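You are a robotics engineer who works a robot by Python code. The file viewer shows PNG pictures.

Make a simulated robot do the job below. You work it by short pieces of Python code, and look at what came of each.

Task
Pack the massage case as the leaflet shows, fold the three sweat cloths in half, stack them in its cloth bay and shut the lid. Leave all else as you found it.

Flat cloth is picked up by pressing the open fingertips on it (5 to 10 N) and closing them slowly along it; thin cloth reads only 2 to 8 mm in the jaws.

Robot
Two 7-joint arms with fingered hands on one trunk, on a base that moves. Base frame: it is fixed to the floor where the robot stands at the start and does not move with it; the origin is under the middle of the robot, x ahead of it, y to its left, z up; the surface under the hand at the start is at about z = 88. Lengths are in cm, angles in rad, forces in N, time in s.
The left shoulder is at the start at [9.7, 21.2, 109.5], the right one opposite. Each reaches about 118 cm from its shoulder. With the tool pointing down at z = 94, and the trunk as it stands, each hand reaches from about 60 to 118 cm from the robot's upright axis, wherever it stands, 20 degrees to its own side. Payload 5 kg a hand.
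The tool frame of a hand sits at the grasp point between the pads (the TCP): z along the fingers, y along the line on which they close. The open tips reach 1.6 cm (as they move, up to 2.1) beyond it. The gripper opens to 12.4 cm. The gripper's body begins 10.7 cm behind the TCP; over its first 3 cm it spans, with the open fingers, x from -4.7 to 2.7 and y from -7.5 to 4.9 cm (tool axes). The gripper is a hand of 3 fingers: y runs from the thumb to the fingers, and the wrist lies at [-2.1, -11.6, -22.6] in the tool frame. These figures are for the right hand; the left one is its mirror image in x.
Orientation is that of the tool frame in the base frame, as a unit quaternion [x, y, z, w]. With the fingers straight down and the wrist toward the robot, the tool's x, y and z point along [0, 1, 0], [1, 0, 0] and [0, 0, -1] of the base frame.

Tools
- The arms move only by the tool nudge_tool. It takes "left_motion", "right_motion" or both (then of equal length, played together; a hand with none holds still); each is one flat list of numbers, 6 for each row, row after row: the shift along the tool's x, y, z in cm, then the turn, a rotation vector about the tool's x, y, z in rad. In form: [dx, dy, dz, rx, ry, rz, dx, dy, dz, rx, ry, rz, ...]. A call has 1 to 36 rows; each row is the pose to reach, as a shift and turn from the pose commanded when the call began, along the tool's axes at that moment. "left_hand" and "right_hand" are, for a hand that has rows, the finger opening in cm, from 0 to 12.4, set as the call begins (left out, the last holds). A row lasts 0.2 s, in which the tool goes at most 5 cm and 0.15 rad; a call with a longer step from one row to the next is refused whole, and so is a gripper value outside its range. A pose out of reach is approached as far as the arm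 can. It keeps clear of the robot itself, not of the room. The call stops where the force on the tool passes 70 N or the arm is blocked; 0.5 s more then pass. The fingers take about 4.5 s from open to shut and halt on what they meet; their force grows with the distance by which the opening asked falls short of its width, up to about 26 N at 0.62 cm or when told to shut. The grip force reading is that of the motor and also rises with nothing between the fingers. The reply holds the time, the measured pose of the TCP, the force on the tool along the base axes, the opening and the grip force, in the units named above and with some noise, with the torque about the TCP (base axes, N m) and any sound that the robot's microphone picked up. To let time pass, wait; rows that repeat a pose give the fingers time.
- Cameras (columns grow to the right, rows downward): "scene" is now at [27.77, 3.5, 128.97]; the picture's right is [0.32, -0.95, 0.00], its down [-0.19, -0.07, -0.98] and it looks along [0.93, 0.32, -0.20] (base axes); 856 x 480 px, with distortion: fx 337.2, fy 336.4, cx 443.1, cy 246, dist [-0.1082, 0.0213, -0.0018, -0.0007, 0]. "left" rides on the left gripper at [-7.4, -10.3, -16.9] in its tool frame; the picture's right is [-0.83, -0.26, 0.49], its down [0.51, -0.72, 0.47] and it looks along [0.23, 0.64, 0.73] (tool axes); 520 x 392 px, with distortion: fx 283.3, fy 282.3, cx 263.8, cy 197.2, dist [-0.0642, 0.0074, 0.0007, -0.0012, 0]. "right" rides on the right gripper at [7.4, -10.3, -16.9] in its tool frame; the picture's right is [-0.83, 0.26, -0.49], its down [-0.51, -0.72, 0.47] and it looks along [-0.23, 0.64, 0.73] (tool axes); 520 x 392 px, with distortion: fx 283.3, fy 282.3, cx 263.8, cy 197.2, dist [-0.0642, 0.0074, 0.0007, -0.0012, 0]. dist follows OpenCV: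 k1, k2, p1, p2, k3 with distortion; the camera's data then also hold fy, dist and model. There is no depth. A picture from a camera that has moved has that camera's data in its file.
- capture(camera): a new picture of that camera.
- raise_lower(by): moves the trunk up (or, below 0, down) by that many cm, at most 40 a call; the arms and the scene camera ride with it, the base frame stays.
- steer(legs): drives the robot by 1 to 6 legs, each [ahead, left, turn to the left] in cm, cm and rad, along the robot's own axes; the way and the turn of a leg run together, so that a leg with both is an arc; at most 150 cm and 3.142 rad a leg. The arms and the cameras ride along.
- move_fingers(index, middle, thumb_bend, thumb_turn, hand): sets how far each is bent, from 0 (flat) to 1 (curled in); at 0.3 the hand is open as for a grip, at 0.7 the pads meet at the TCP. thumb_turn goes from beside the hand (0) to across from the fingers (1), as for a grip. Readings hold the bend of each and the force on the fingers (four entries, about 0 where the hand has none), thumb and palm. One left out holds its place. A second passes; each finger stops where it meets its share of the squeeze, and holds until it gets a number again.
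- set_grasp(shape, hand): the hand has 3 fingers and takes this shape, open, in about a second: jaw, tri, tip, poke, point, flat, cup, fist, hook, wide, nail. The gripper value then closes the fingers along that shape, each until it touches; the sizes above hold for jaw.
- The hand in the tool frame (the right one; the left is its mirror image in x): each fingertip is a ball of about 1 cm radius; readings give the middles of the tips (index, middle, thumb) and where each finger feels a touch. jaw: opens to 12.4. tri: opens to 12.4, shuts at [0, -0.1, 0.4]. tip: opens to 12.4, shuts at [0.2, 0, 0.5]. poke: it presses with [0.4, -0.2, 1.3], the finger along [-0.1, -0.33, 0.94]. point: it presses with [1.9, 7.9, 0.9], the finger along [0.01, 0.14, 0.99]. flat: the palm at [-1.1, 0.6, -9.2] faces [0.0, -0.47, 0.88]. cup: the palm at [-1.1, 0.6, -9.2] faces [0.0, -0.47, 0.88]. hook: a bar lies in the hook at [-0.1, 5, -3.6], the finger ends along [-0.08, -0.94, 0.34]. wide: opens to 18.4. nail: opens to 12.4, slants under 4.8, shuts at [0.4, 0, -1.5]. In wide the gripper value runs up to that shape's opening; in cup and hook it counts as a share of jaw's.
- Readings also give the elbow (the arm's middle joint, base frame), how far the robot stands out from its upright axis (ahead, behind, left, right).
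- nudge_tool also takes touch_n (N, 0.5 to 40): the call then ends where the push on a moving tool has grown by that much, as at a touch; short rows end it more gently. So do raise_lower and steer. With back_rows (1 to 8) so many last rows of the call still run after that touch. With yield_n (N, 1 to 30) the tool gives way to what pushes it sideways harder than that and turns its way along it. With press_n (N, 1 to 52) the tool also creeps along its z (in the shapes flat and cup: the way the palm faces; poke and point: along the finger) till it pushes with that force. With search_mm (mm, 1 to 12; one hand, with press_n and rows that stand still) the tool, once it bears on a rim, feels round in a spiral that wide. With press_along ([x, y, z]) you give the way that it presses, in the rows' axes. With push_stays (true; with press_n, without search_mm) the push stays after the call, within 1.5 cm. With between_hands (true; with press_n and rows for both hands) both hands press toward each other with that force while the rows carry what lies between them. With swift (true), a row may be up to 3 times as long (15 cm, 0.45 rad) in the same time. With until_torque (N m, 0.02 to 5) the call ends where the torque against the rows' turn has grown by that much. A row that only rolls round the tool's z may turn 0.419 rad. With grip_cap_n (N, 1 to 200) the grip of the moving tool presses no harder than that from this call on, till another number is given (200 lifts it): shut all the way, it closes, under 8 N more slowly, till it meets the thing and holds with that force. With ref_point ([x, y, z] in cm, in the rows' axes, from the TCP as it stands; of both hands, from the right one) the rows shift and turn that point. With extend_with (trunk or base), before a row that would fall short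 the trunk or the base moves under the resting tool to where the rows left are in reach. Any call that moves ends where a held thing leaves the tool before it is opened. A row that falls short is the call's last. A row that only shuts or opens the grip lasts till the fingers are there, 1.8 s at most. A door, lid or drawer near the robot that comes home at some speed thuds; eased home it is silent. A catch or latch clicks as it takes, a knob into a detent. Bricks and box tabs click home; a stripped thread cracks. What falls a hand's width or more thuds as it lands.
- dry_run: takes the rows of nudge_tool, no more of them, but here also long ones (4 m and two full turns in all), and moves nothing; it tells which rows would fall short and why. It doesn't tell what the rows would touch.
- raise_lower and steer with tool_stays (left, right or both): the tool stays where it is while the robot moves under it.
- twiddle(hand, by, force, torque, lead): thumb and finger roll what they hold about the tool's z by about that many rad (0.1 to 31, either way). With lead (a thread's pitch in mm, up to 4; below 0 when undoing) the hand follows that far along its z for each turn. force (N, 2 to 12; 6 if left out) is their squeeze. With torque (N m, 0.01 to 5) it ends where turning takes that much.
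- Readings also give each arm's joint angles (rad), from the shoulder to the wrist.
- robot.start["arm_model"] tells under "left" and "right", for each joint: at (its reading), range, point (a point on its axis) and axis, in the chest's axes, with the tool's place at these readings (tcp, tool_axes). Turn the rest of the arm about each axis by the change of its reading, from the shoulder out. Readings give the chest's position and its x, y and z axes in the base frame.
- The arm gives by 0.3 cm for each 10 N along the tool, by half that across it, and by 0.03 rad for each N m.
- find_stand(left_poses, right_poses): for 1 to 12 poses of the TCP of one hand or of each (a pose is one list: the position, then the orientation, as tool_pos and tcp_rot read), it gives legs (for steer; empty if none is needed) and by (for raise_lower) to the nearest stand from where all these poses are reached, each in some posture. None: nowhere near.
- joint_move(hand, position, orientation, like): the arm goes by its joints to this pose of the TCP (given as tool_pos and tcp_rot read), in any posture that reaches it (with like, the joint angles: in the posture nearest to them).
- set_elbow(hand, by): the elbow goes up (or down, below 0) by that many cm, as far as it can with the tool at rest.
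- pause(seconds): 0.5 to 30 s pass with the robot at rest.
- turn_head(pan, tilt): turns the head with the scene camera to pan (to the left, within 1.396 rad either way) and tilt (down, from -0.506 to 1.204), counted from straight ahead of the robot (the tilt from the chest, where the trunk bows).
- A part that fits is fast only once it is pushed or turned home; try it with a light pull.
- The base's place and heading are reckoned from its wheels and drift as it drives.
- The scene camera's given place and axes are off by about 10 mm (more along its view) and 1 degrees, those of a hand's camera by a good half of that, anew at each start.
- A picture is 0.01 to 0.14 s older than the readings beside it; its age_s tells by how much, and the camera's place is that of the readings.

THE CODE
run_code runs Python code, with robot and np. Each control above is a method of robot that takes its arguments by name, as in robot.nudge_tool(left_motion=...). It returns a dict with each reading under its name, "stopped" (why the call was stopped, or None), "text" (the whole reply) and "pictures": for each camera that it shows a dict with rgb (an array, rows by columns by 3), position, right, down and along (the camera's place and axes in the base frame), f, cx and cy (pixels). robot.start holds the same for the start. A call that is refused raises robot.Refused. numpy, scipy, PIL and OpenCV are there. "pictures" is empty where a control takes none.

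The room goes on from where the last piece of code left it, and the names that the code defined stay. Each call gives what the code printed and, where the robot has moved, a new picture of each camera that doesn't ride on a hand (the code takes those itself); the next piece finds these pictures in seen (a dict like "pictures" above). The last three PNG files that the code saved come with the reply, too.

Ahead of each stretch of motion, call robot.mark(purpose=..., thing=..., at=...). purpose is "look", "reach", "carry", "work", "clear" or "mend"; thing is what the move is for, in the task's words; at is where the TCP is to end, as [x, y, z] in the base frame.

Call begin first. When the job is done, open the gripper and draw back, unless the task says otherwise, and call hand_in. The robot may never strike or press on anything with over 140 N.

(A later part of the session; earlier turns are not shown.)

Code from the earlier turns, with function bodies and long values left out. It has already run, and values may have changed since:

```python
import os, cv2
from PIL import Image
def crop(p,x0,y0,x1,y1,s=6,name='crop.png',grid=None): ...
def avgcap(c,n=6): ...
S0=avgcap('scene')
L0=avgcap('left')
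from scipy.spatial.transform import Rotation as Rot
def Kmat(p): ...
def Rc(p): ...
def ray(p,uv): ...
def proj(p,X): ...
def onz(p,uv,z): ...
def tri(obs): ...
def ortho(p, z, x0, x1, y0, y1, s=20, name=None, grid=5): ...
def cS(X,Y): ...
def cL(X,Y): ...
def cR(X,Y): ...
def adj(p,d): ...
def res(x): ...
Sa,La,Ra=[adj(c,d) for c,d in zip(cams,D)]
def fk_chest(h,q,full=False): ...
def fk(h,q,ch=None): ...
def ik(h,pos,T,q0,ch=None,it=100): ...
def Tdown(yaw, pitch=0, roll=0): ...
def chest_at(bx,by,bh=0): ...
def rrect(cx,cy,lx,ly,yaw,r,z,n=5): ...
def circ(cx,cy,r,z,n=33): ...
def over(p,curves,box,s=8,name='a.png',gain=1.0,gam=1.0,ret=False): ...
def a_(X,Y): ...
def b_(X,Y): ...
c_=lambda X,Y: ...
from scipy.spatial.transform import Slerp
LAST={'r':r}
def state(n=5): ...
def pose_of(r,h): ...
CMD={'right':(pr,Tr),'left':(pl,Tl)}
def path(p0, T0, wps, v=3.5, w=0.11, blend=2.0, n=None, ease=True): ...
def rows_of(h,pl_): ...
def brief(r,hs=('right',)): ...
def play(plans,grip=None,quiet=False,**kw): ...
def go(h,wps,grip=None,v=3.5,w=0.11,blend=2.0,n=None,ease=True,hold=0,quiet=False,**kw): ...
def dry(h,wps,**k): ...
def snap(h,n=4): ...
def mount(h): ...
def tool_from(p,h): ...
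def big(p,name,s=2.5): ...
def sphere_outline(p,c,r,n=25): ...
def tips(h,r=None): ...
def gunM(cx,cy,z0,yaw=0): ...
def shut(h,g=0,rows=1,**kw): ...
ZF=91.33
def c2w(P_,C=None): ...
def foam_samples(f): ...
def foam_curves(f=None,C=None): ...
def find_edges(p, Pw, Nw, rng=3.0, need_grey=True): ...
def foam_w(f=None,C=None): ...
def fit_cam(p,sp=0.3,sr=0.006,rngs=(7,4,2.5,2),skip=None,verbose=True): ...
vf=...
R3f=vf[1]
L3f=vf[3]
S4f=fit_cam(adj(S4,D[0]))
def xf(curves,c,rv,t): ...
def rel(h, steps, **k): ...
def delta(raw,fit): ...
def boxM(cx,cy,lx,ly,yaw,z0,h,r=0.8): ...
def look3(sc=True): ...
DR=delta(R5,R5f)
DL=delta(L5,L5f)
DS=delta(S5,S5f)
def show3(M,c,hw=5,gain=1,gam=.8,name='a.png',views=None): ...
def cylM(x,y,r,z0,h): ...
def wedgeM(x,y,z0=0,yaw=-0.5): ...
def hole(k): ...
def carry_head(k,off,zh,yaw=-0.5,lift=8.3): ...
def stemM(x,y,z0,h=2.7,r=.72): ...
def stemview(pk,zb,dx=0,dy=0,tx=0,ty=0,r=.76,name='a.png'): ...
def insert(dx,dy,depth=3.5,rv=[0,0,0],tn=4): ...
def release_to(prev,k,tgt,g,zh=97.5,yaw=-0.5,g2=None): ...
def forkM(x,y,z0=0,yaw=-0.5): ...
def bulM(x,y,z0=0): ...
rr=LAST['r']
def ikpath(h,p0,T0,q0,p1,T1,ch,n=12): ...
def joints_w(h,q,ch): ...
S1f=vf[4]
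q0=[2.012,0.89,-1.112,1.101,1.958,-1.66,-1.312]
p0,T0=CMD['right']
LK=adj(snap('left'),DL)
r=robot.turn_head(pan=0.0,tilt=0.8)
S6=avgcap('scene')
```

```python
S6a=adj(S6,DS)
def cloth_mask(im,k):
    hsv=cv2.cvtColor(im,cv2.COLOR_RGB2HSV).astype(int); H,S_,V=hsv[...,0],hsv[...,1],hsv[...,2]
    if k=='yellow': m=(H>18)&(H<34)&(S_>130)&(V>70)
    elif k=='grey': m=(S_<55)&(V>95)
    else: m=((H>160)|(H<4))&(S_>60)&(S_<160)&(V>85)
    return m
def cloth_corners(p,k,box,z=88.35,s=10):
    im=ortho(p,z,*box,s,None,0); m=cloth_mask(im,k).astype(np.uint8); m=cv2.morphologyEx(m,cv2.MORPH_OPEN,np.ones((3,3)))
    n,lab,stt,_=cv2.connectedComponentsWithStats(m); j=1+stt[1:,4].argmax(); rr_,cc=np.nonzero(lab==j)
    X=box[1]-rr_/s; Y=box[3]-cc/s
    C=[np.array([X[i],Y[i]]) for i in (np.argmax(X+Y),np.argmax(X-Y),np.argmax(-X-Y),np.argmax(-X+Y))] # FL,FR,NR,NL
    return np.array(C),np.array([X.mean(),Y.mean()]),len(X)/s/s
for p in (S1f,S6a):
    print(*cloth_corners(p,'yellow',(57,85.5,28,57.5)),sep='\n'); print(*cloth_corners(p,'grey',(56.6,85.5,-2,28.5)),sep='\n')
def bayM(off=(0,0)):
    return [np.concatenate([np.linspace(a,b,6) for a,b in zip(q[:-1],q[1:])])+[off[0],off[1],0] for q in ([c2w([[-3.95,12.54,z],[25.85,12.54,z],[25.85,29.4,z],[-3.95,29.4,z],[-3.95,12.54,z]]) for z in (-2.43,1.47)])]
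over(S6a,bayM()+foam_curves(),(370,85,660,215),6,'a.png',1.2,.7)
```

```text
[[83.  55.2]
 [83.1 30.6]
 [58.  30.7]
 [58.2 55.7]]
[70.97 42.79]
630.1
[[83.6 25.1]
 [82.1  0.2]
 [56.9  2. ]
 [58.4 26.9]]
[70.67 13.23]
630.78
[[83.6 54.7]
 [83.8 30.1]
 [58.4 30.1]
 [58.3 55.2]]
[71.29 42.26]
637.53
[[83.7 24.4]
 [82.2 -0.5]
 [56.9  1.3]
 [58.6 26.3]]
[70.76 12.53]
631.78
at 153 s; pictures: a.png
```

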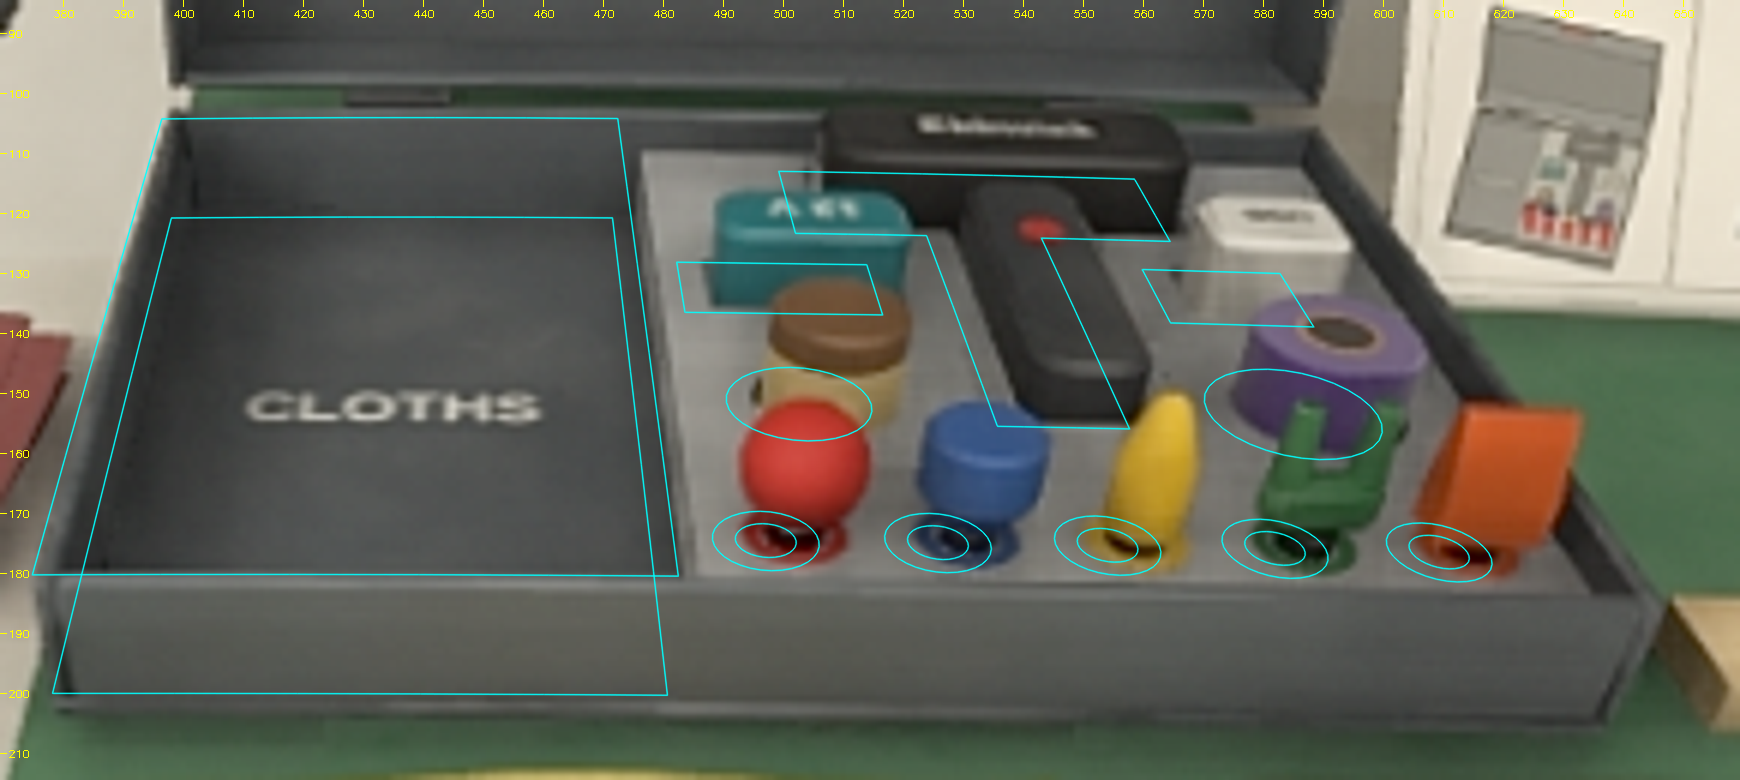

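```python
CASE=np.array([91.0,26.7,ZF,-0.85])
def path2(wps,v=3.5,w=0.12,blend=1.5,ease=True,n=None):
    n=n or max(len(path(*CMD[h],wps[h],v,w,blend,None,ease)) for h in wps)
    return {h:path(*CMD[h],wps[h],v,w,blend,n,ease) for h in wps}
def dry2(pl_):
    r=robot.dry_run(**{h+'_motion':rows_of(h,pl_[h]) for h in pl_}); print(len(list(pl_.values())[0]),r['text'])
pl_=path2({'right':[([80.7,42.25,96],Tdown(90)),([80.7,42.25,90.8],None)],'left':[([61.6,42.6,96],Tdown(-90)),([61.6,42.6,90.8],None)]},v=4,w=.125)
dry2(pl_)
```

```text
16 every row is in reach
left fingertips at the last pose, as now bent (base frame): [[60.8, 35.5, 90.4], [63.3, 35.4, 90.3], [61.7, 49.8, 90.6]]
right fingertips at the last pose, as now bent (base frame): [[79.9, 44.9, 90.3], [82.3, 45.0, 90.3], [80.7, 39.3, 90.4]]
at 153 s; pictures: scene
```

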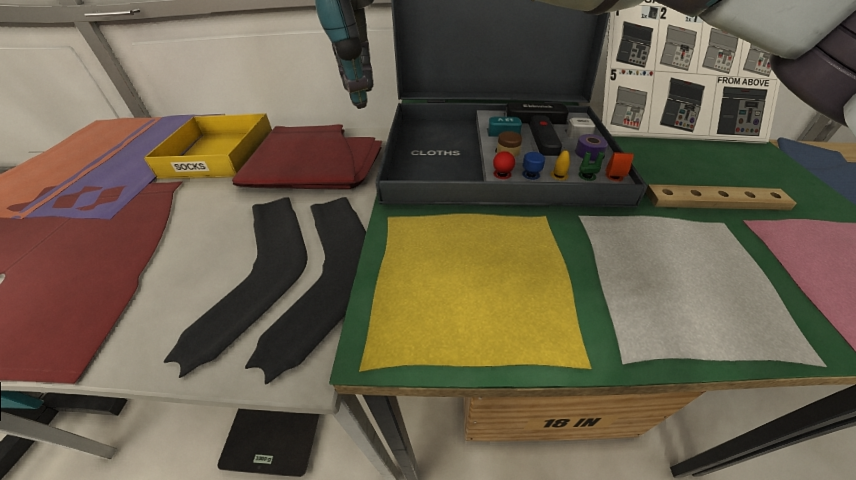

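```python
robot.mark(purpose='reach',thing='yellow cloth',at=[80.7,42.25,89.5])
r=play(pl_,grip=5.0)
print(r['left_elbow'],r['right_elbow'])
R19=snap('right'); L19=snap('left'); S7=avgcap('scene'); S7a=adj(S7,DS)
Image.fromarray(np.hstack([cv2.resize(L19['rgb'],None,fx=1.7,fy=1.7,interpolation=cv2.INTER_CUBIC),cv2.resize(R19['rgb'],None,fx=1.7,fy=1.7,interpolation=cv2.INTER_CUBIC)])).save('a.png')
over(S7a,[sphere_outline(S7a,t,.8) for h in ('left','right') for t in tips(h)]+[np.linspace([58,42.65,88.35],[84,42.25,88.35],5)],(340,150,620,400),5,'b.png')
```

```text
right t 156.7 pos [80.64 42.24 90.72] yaw 90.1 z [-0. -0. -1.] F [0.3, -0.3, -0.4] M [0.08, 0.06, 0.02] gap 4.67 grip 0.0 ff [0.1, 0.1, 0.0, 0.0, 0.0, 0.0] 
   tips [[0.82, 3.46, 0.5], [-1.62, 3.37, 0.41], [-0.13, -3.59, 0.41]] q [1.965, 0.773, -1.203, 1.958, 1.765, -1.236, -0.443]
left t 156.7 pos [61.65 42.56 90.72] yaw -90.2 z [-0.  0. -1.] F [-0.3, -0.2, -0.1] M [0.02, -0.04, 0.03] gap 4.9 grip 0.0 ff [0.0, 0.0, 0.0, 0.0, 0.0, 0.0] 
   tips [[-0.77, 3.43, 0.5], [1.54, 3.47, 0.5], [-0.06, -3.59, 0.51]] q [2.124, 0.789, -1.396, 2.405, 1.6, -1.047, 0.054]
   ["left joints allow a turn about the tool's z of: [3.491, -0.349]", "right joints allow a turn about the tool's z of: [3.142, -2.793]"]
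[62.41, 98.11, 107.68] [61.7, -6.71, 102.61]
at 157 s; pictures: scene, a.png, b.png
```

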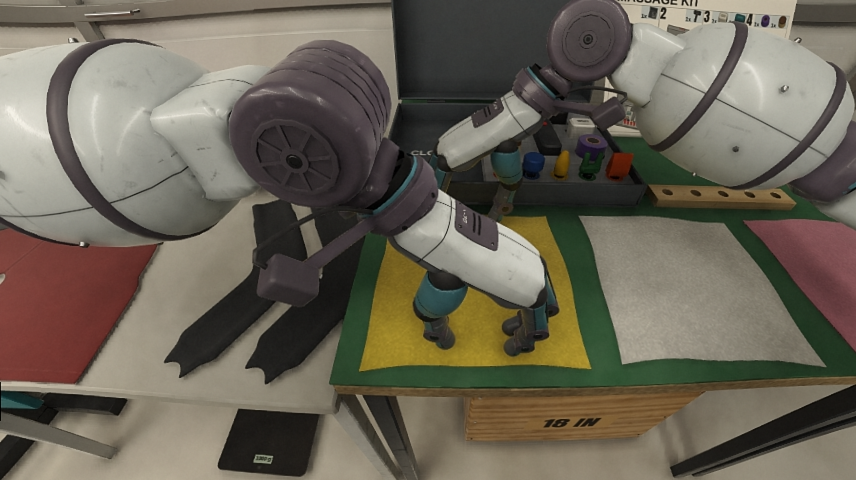

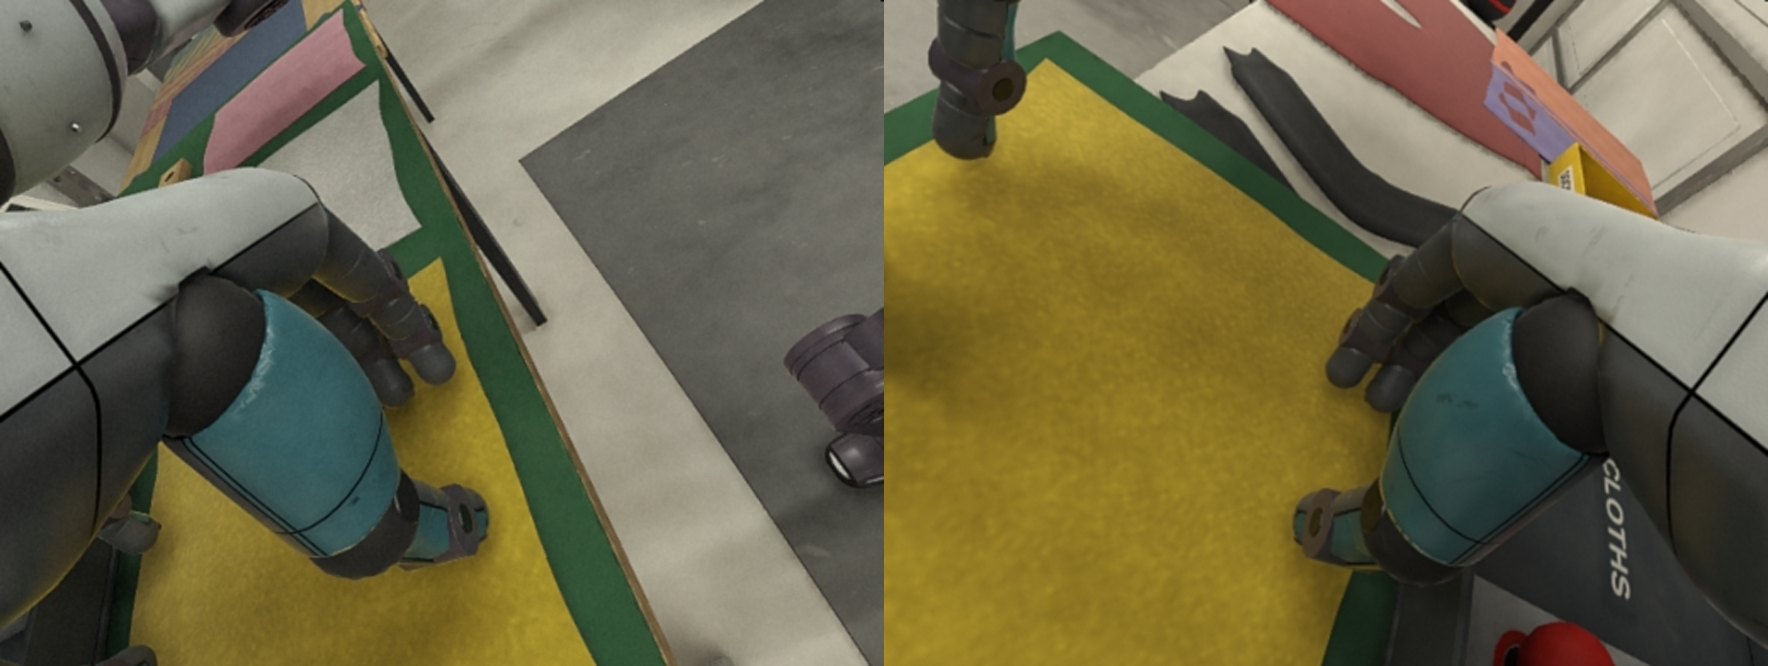

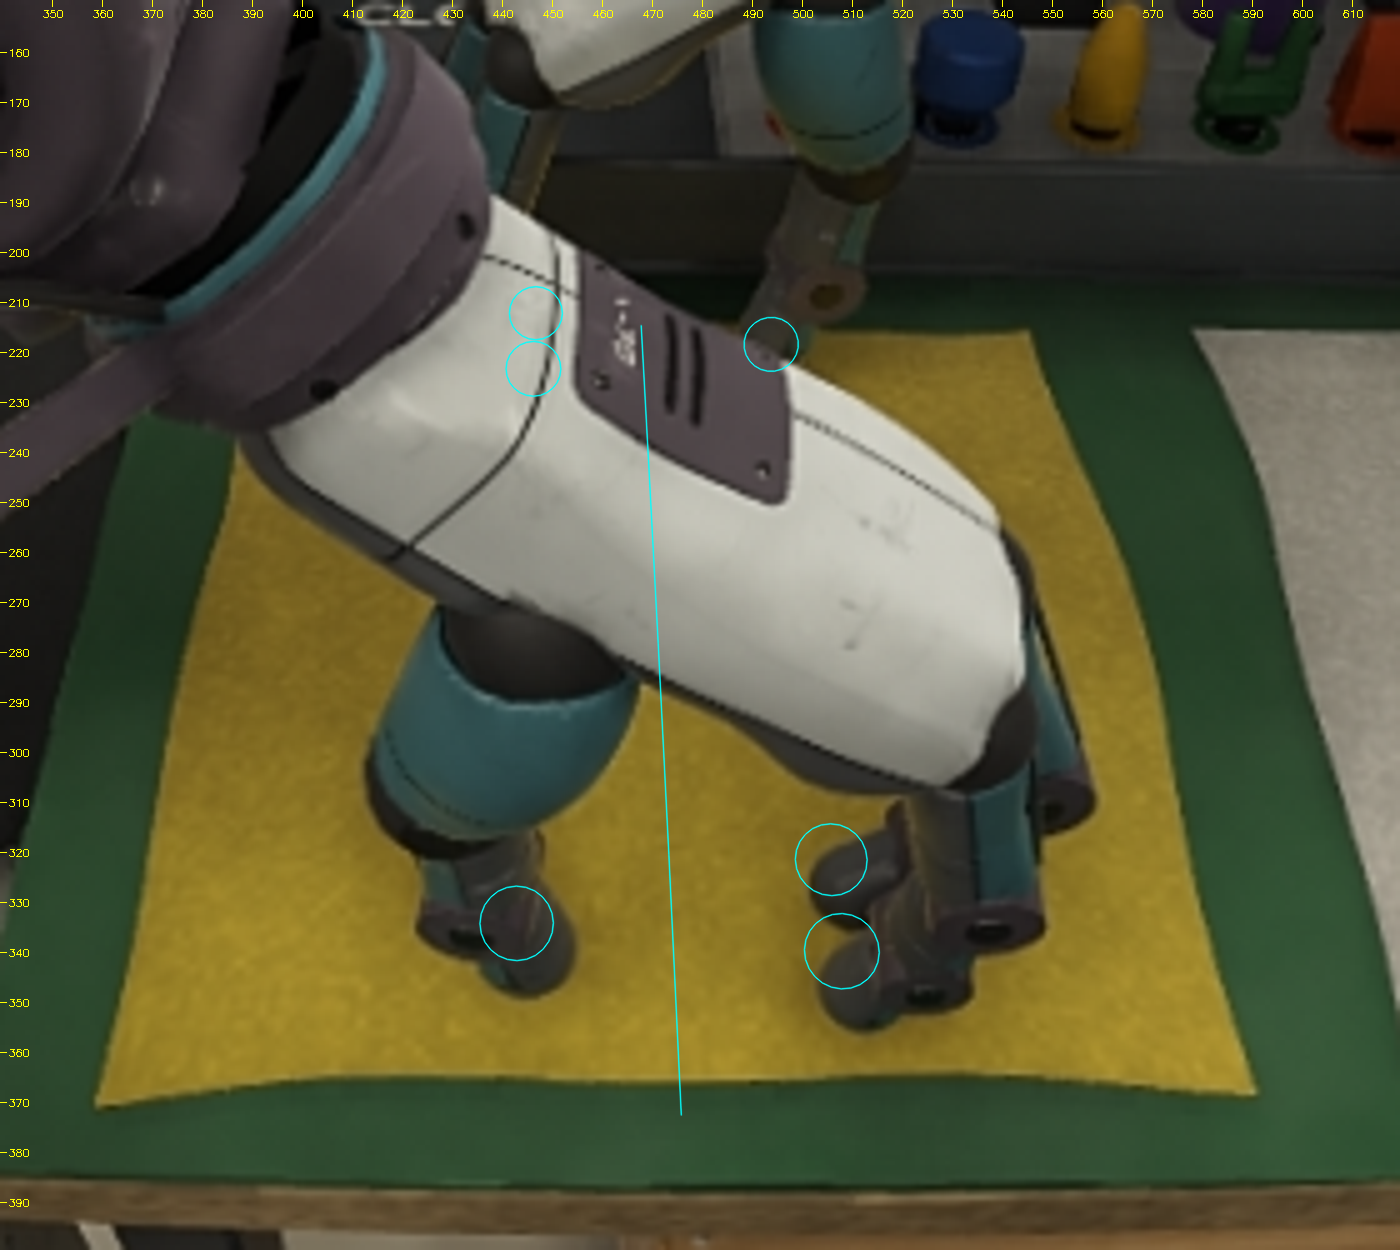

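```python
La_=adj(L19,DL); Ra_=adj(R19,DR)
ims=[ortho(p,88.35,55,87,27,58,24,None,5) for p in (La_,Ra_)]
Image.fromarray(np.hstack(ims)).save('a.png')
ims=[over(p,[sphere_outline(p,t,.8) for t in tips(h)],(200,170,330,330),5,None,1.2,.7,True) for p,h in ((La_,'left'),(Ra_,'right'))]
Image.fromarray(np.hstack(ims)).save('b.png')
```

```text
at 157 s; pictures: a.png, b.png
```

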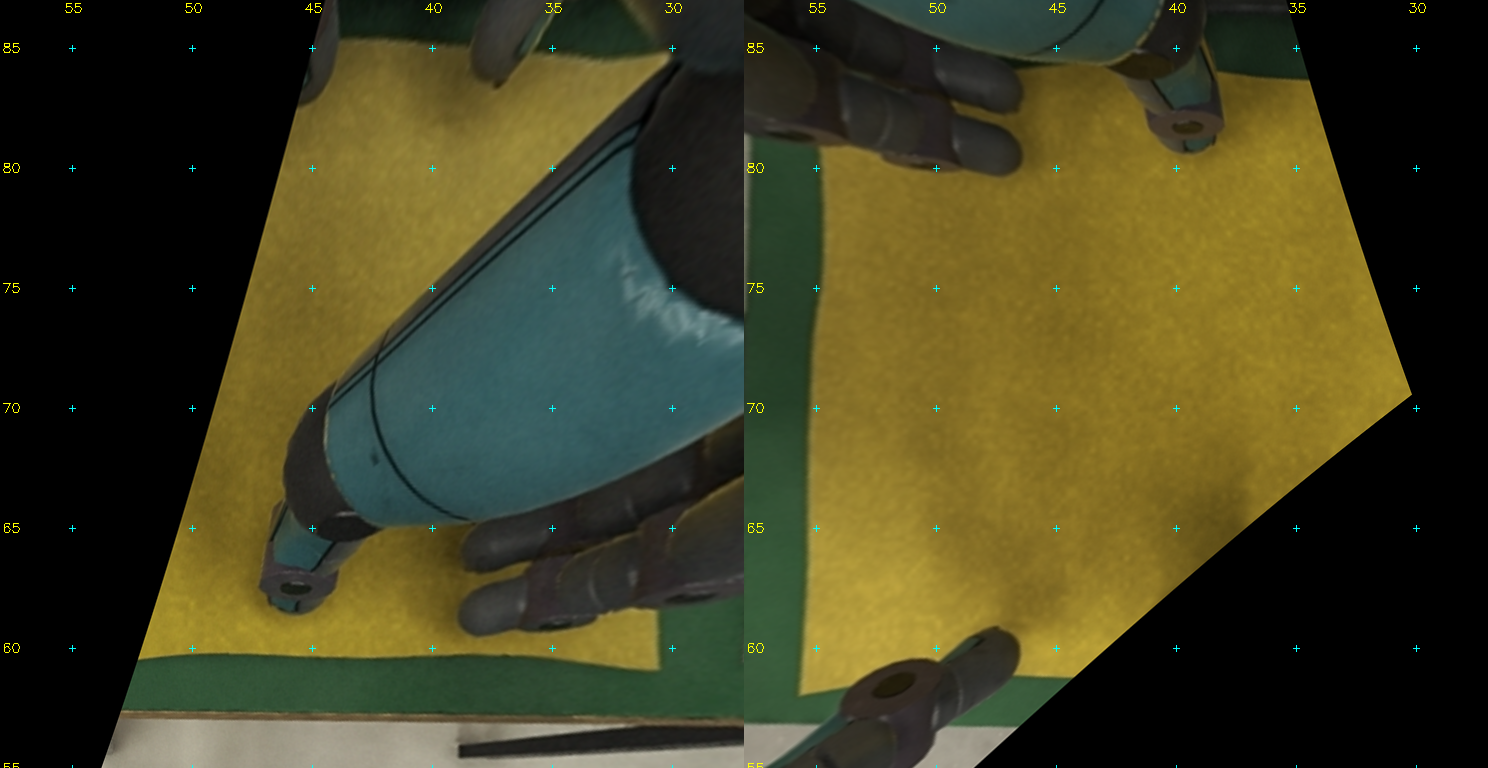

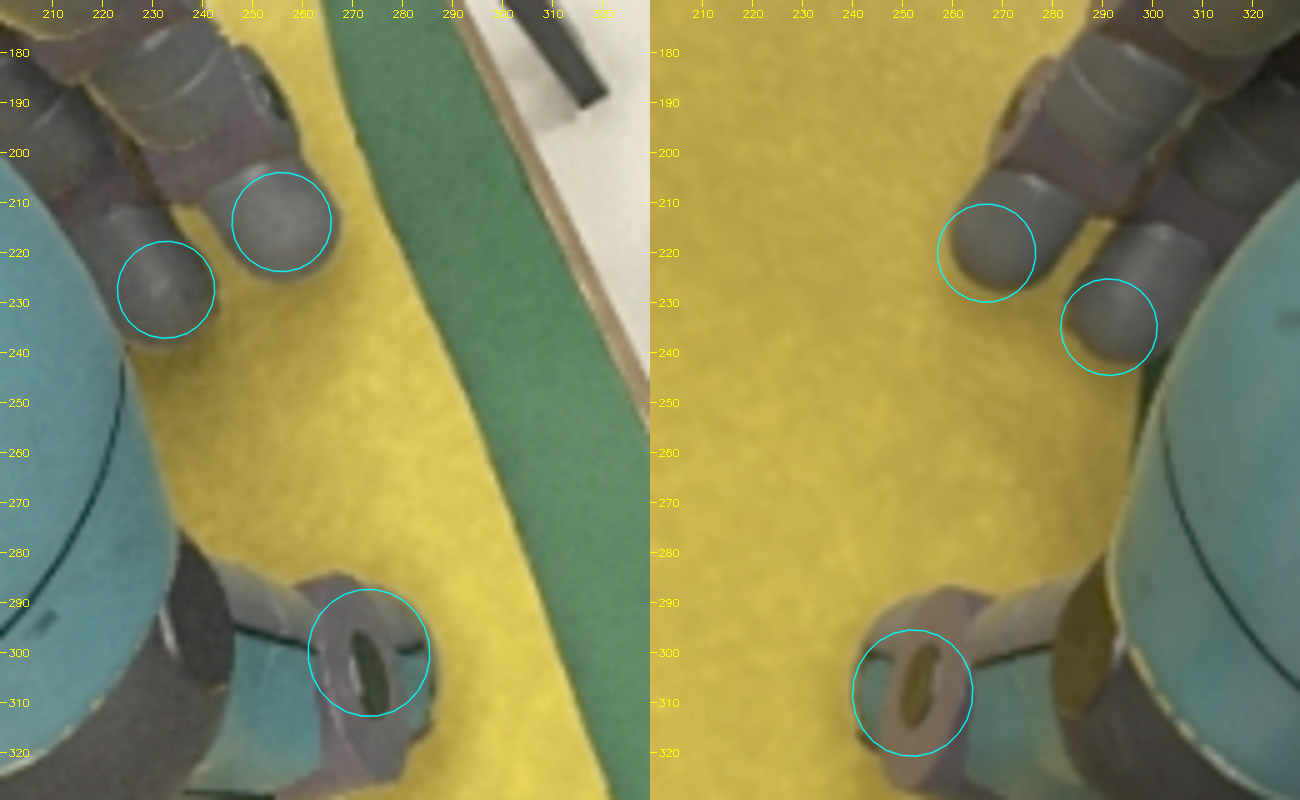

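```python
robot.mark(purpose='work',thing='yellow cloth',at=[80.7,42.4,89.5])
def still(h,n): return [CMD[h]]*n
tg={'left':(np.array([62.3,43.0,90.1]),Tdown(-90)),'right':(np.array([80.7,42.4,90.1]),Tdown(90))}
pl_={h:[((CMD[h][0]+tg[h][0])/2,tg[h][1])]+[tg[h]]*5 for h in tg}
r=play(pl_,press_n=7)
```

```text
left t 158.4 pos [62.24 42.97 89.69] yaw -89.7 z [ 0.   -0.01 -1.  ] F [-1.3, 0.2, 8.1] M [-0.11, 0.07, -0.01] gap 4.99 grip 0.1 ff [0.0, 0.1, 0.0, 0.0, 2.2, 0.0] 
   tips [[-0.77, 3.43, 0.5], [1.54, 3.47, 0.5], [-0.06, -3.59, 0.51]] q [2.1, 0.803, -1.403, 2.398, 1.58, -1.035, 0.035]
right t 158.4 pos [80.74 42.44 89.37] yaw 90.1 z [ 0.  0. -1.] F [0.4, -0.3, 7.0] M [0.04, 0.06, 0.03] gap 5.01 grip 0.0 ff [0.3, 0.0, 0.1, 0.0, 1.7, 0.0] 
   tips [[0.94, 3.4, 0.53], [-1.54, 3.53, 0.55], [0.05, -3.53, 0.45]] q [1.943, 0.773, -1.208, 1.957, 1.745, -1.218, -0.454]
   ["left joints allow a turn about the tool's z of: [3.491, -0.349]", "right joints allow a turn about the tool's z of: [3.491, -2.793]", 'left_touch: [-, -, [-0.49, -4.11, 1.61]]', 'right_touch: [[1.31, 3.56, 1.56], -, [0.51, -3.9, 1.63]]']
at 158 s; pictures: scene
```

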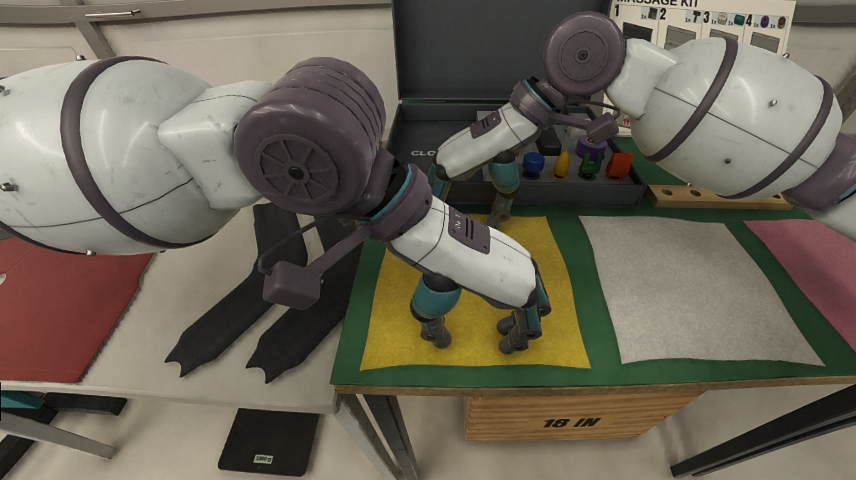

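```python
r=play({h:still(h,11) for h in ('left','right')},grip=0,press_n=7,grip_cap_n=20)
def both(name='a.png',box=(130,110,400,380),s=3):
    global Lp,Rp,Sp
    Lp=snap('left'); Rp=snap('right'); Sp=avgcap('scene',3)
    Image.fromarray(np.hstack([cv2.resize(Lp['rgb'],None,fx=1.8,fy=1.8,interpolation=cv2.INTER_CUBIC),cv2.resize(Rp['rgb'],None,fx=1.8,fy=1.8,interpolation=cv2.INTER_CUBIC)])).save(name)
both(); crop(Sp,340,190,620,400,5,'b.png')
```

```text
left t 164.0 pos [62.34 43.03 89.7 ] yaw -89.5 z [ 0.01  0.   -1.  ] F [0.8, 1.1, 4.7] M [-0.01, -0.06, -0.01] gap 0.23 grip 19.2 ff [0.0, 0.0, 0.0, 0.0, 0.1, 0.0] 
   tips [[-0.83, 2.22, 0.32], [1.47, 0.19, 0.54], [-0.3, 0.37, 0.11]] q [2.101, 0.803, -1.401, 2.4, 1.574, -1.042, 0.038]
right t 164.0 pos [80.7  42.35 89.37] yaw 90.0 z [ 0. -0. -1.] F [-1.1, -2.8, 7.6] M [-0.04, 0.1, 0.01] gap 0.0 grip 19.2 ff [0.0, 0.0, 0.1, 0.0, 0.0, 0.1] 
   tips [[0.89, 0.35, 0.53], [-1.54, -0.04, 0.42], [0.06, -0.7, 0.44]] q [1.943, 0.773, -1.208, 1.958, 1.744, -1.223, -0.45]
   ["left joints allow a turn about the tool's z of: [3.491, -0.349]", "right joints allow a turn about the tool's z of: [3.491, -2.793]"]
at 164 s; pictures: scene, a.png, b.png
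```

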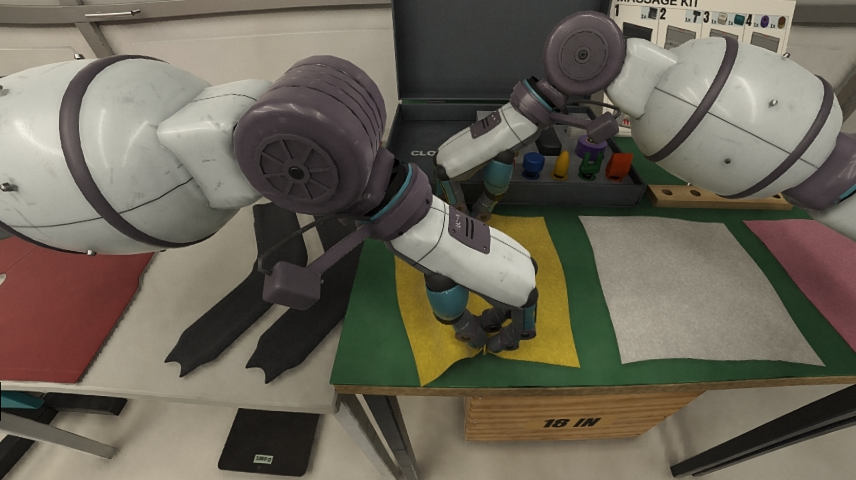

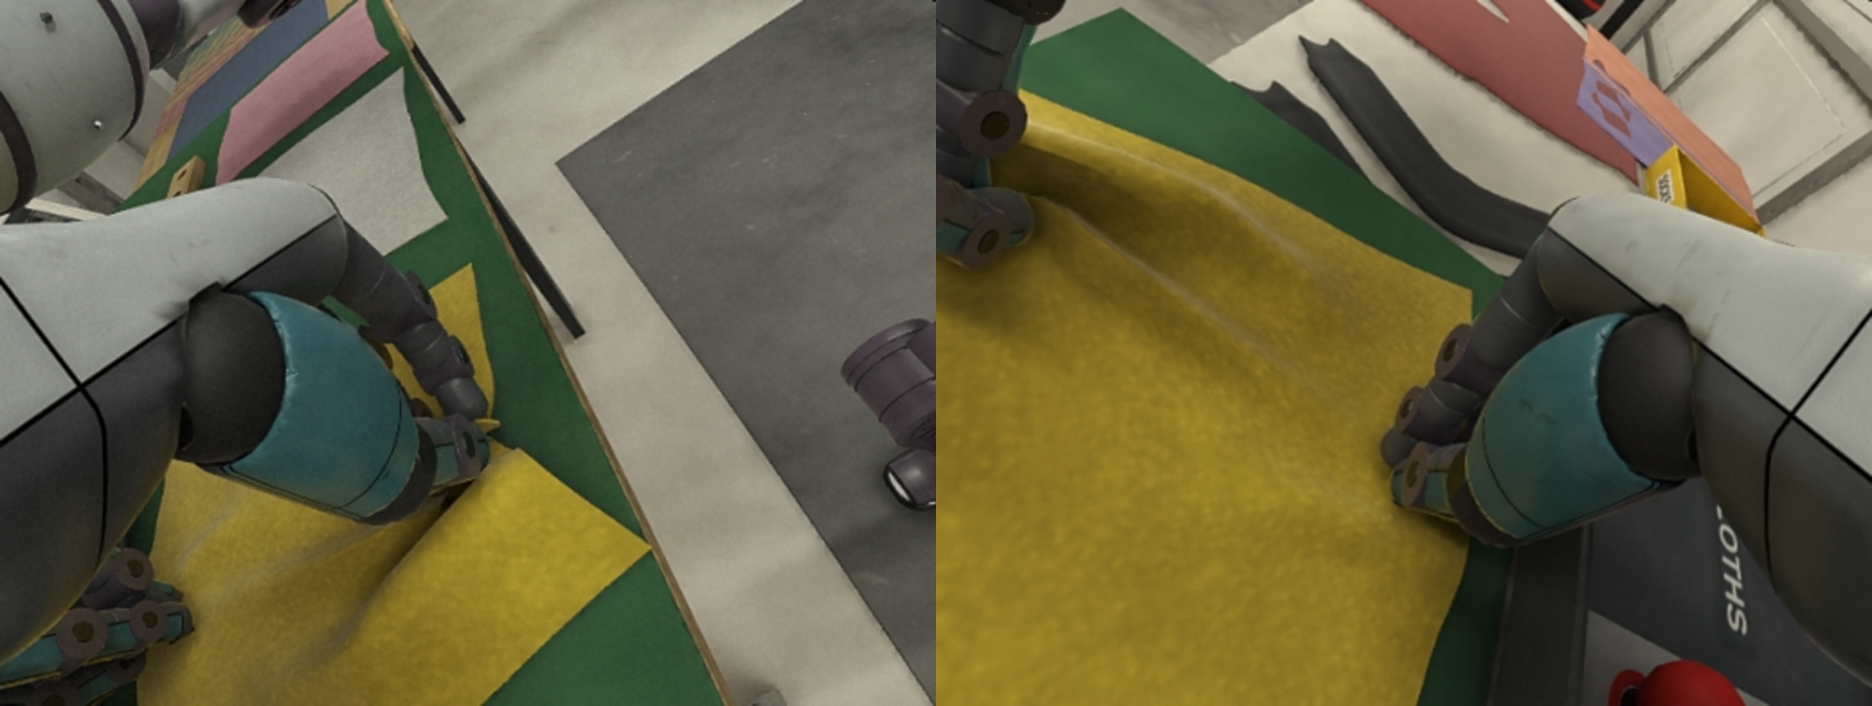

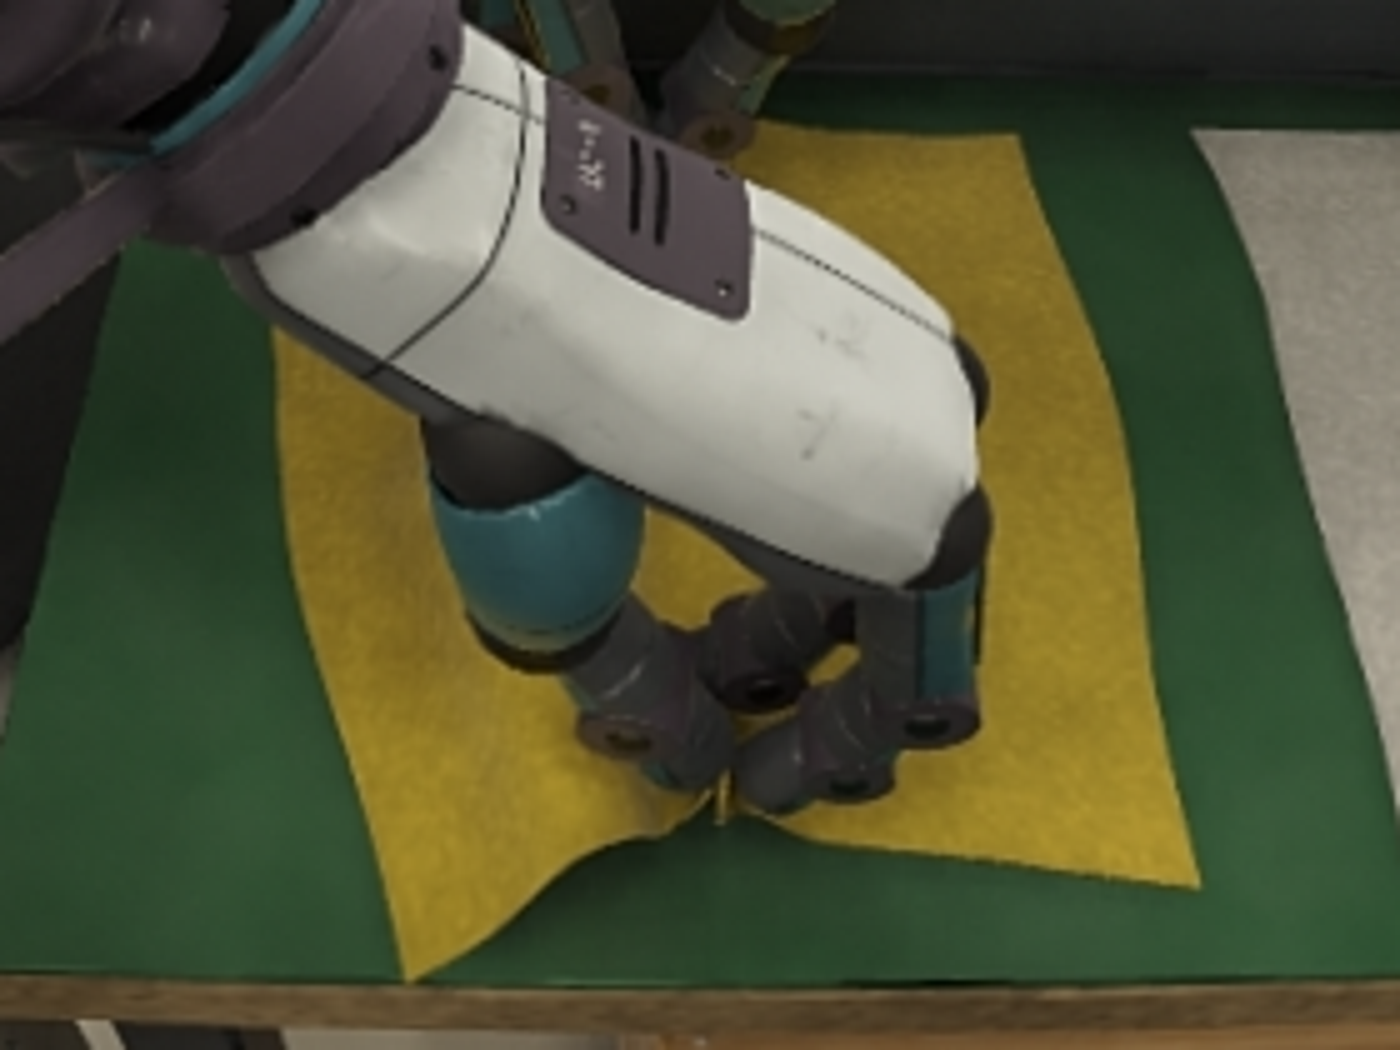

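```python
ims=[ortho(p,88.35,55,87,27,58,19,None,5) for p in (adj(Lp,DL),adj(Rp,DR),adj(Sp,DS))]
Image.fromarray(np.hstack(ims)).save('a.png')
print(LAST['r']['text'])
crop(Lp,200,170,330,300,8,'b.png')
```

```text
clock: 164.0
left_tool_pos: [62.34, 43.03, 89.7]
left_tcp_rot: [1.0, 0.004, 0.004, 0.0]
left_contact_force: [0.8, 1.1, 4.7]
left_mean force: [1.19, 1.27, 6.72]
left_ft_torque: [-0.01, -0.06, -0.01]
left_finger_gap: 0.23
left_grasp_force: 19.2
left_shape: jaw
left_bend: [0.64, 0.71, 0.7, 1.0]
left_finger forces: [0.0, 0.0, 0.0, 0.0, 0.1, 0.0]
left_fingertips: [[-0.83, 2.22, 0.32], [1.47, 0.19, 0.54], [-0.3, 0.37, 0.11]]
left_joint angles: [2.101, 0.803, -1.401, 2.4, 1.574, -1.042, 0.038]
left_elbow: [62.01, 98.62, 107.02]
right_tool_pos: [80.7, 42.35, 89.37]
right_tcp_rot: [0.0, 1.0, -0.001, 0.002]
right_contact_force: [-1.1, -2.8, 7.6]
right_mean force: [0.15, -3.11, 6.89]
right_ft_torque: [-0.04, 0.1, 0.01]
right_finger_gap: 0.0
right_grasp_force: 19.2
right_shape: jaw
right_bend: [0.7, 0.72, 0.7, 1.0]
right_finger forces: [0.0, 0.0, 0.1, 0.0, 0.0, 0.1]
right_fingertips: [[0.89, 0.35, 0.53], [-1.54, -0.04, 0.42], [0.06, -0.7, 0.44]]
right_joint angles: [1.943, 0.773, -1.208, 1.958, 1.744, -1.223, -0.45]
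right_elbow: [61.61, -6.68, 101.8]
left joints allow a turn about the tool's z of: [3.491, -0.349]
right joints allow a turn about the tool's z of: [3.491, -2.793]
trunk travel left (down, up): [-28.5, 27.9]
robot x, y, heading: [16.32, 45.92, -0.007]
stands out: [72.0, 30.0, 61.0, 61.0]
chest position: [24.31, 45.62, 110.81]
chest axes: [[0.813, -0.0035, -0.5823], [0.0044, 1.0, 0.0001], [0.5823, -0.0026, 0.813]]
head pan, tilt: [0.0, 0.798]
at 164 s; pictures: a.png, b.png
```

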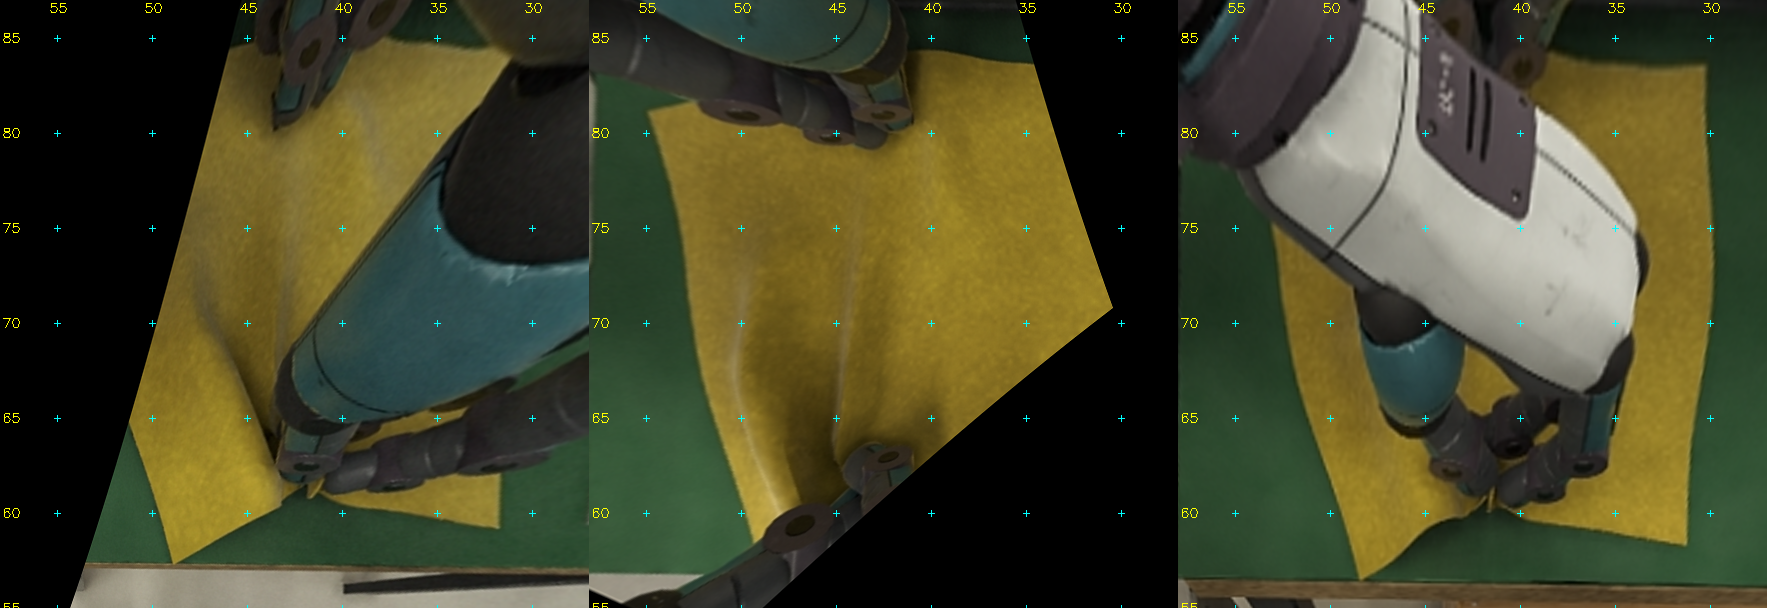

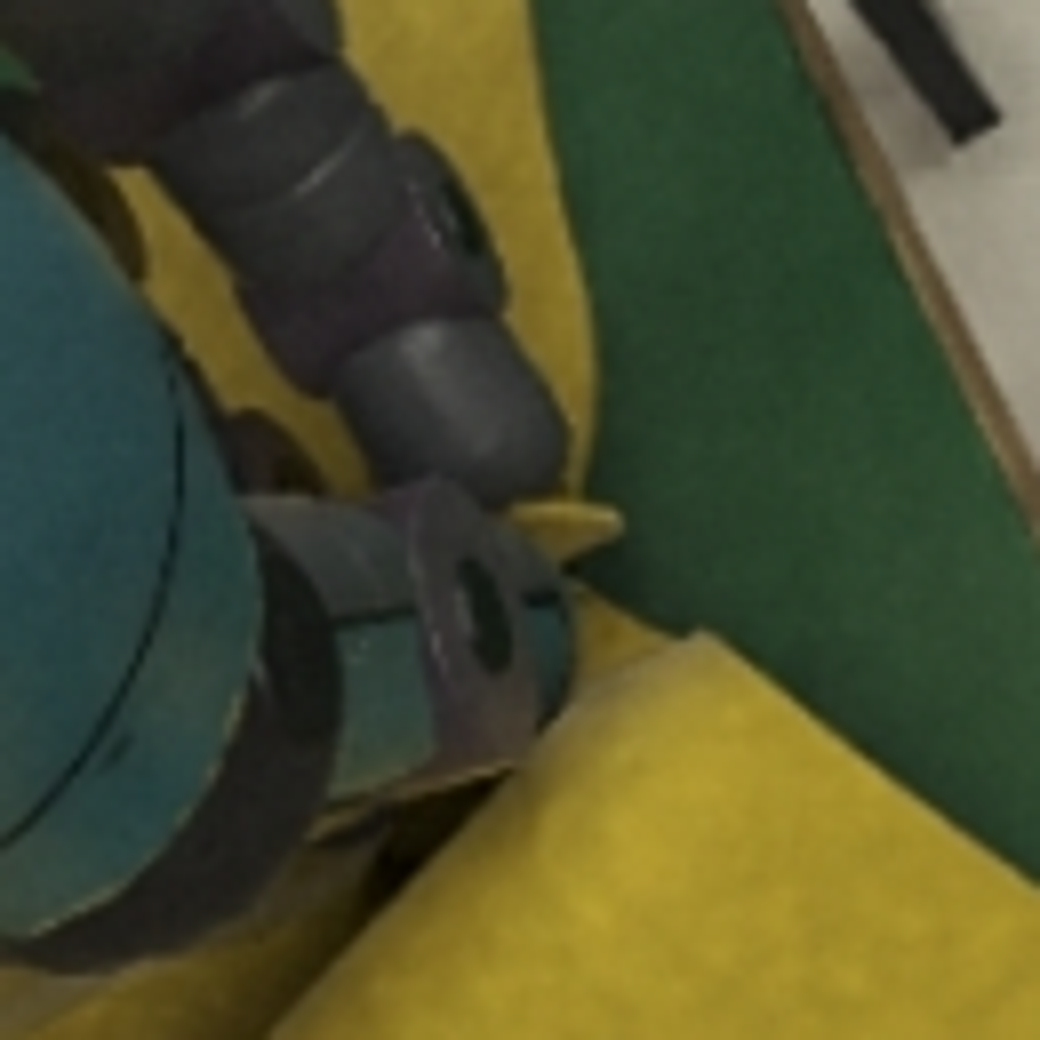

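```python
robot.mark(purpose='mend',thing='yellow cloth',at=[81.3,42.5,89.4])
T=Tdown(90); p0=CMD['right'][0]
r=play({'right':[(np.array([80.8,42.4,90.0]),T),(np.array([80.9,42.45,90.3]),T)]},quiet=True)
r=play({'right':[(np.array([80.9+0.04*i,42.5,90.3]),T) for i in range(1,11)]},grip=6.5)
r=play({'right':[(np.array([81.3,42.5,89.8]),T)]*5},press_n=8)
Ra0=snap('right')
r=play({'right':still('right',3)},grip=3.2,press_n=8)
both()
```

```text
right t 168.3 pos [81.34 42.49 90.29] yaw 90.0 z [-0.01  0.   -1.  ] F [0.3, -0.6, 0.0] M [0.1, 0.06, 0.01] gap 6.51 grip 0.0 ff [0.0, 0.0, 0.0, 0.0, 0.0, 0.0] 
   tips [[0.85, 4.23, 0.52], [-1.59, 4.24, 0.55], [0.04, -4.42, 0.43]] q [1.951, 0.759, -1.196, 1.936, 1.761, -1.241, -0.454]
   ["right joints allow a turn about the tool's z of: [3.142, -2.793]"]
right t 169.8 pos [81.24 42.57 89.35] yaw 90.1 z [ 0.01  0.   -1.  ] F [2.0, -1.9, 8.2] M [0.14, -0.02, -0.02] gap 6.53 grip 0.1 ff [0.9, 0.0, 0.0, 0.0, 0.1, 0.1] 
   tips [[0.76, 4.18, 0.5], [-1.59, 4.24, 0.55], [0.05, -4.37, 0.26]] q [1.936, 0.763, -1.197, 1.944, 1.738, -1.229, -0.457]
   ["right joints allow a turn about the tool's z of: [3.142, -2.793]", 'right_touch: [[1.35, 4.49, 1.69], -, -]']
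right t 171.5 pos [81.23 42.74 89.18] yaw 90.0 z [ 0.    0.01 -1.  ] F [0.4, 2.7, 7.2] M [0.21, 0.15, 0.02] gap 2.3 grip 5.5 ff [0.1, 0.1, 0.0, 0.1, 0.0, 0.0] 
   tips [[0.88, 1.46, 0.29], [-1.57, 2.0, 0.37], [0.09, -0.98, 0.02]] q [1.93, 0.763, -1.197, 1.944, 1.74, -1.222, -0.459]
   ["right joints allow a turn about the tool's z of: [3.142, -2.793]"]
at 172 s; pictures: scene, a.png
```

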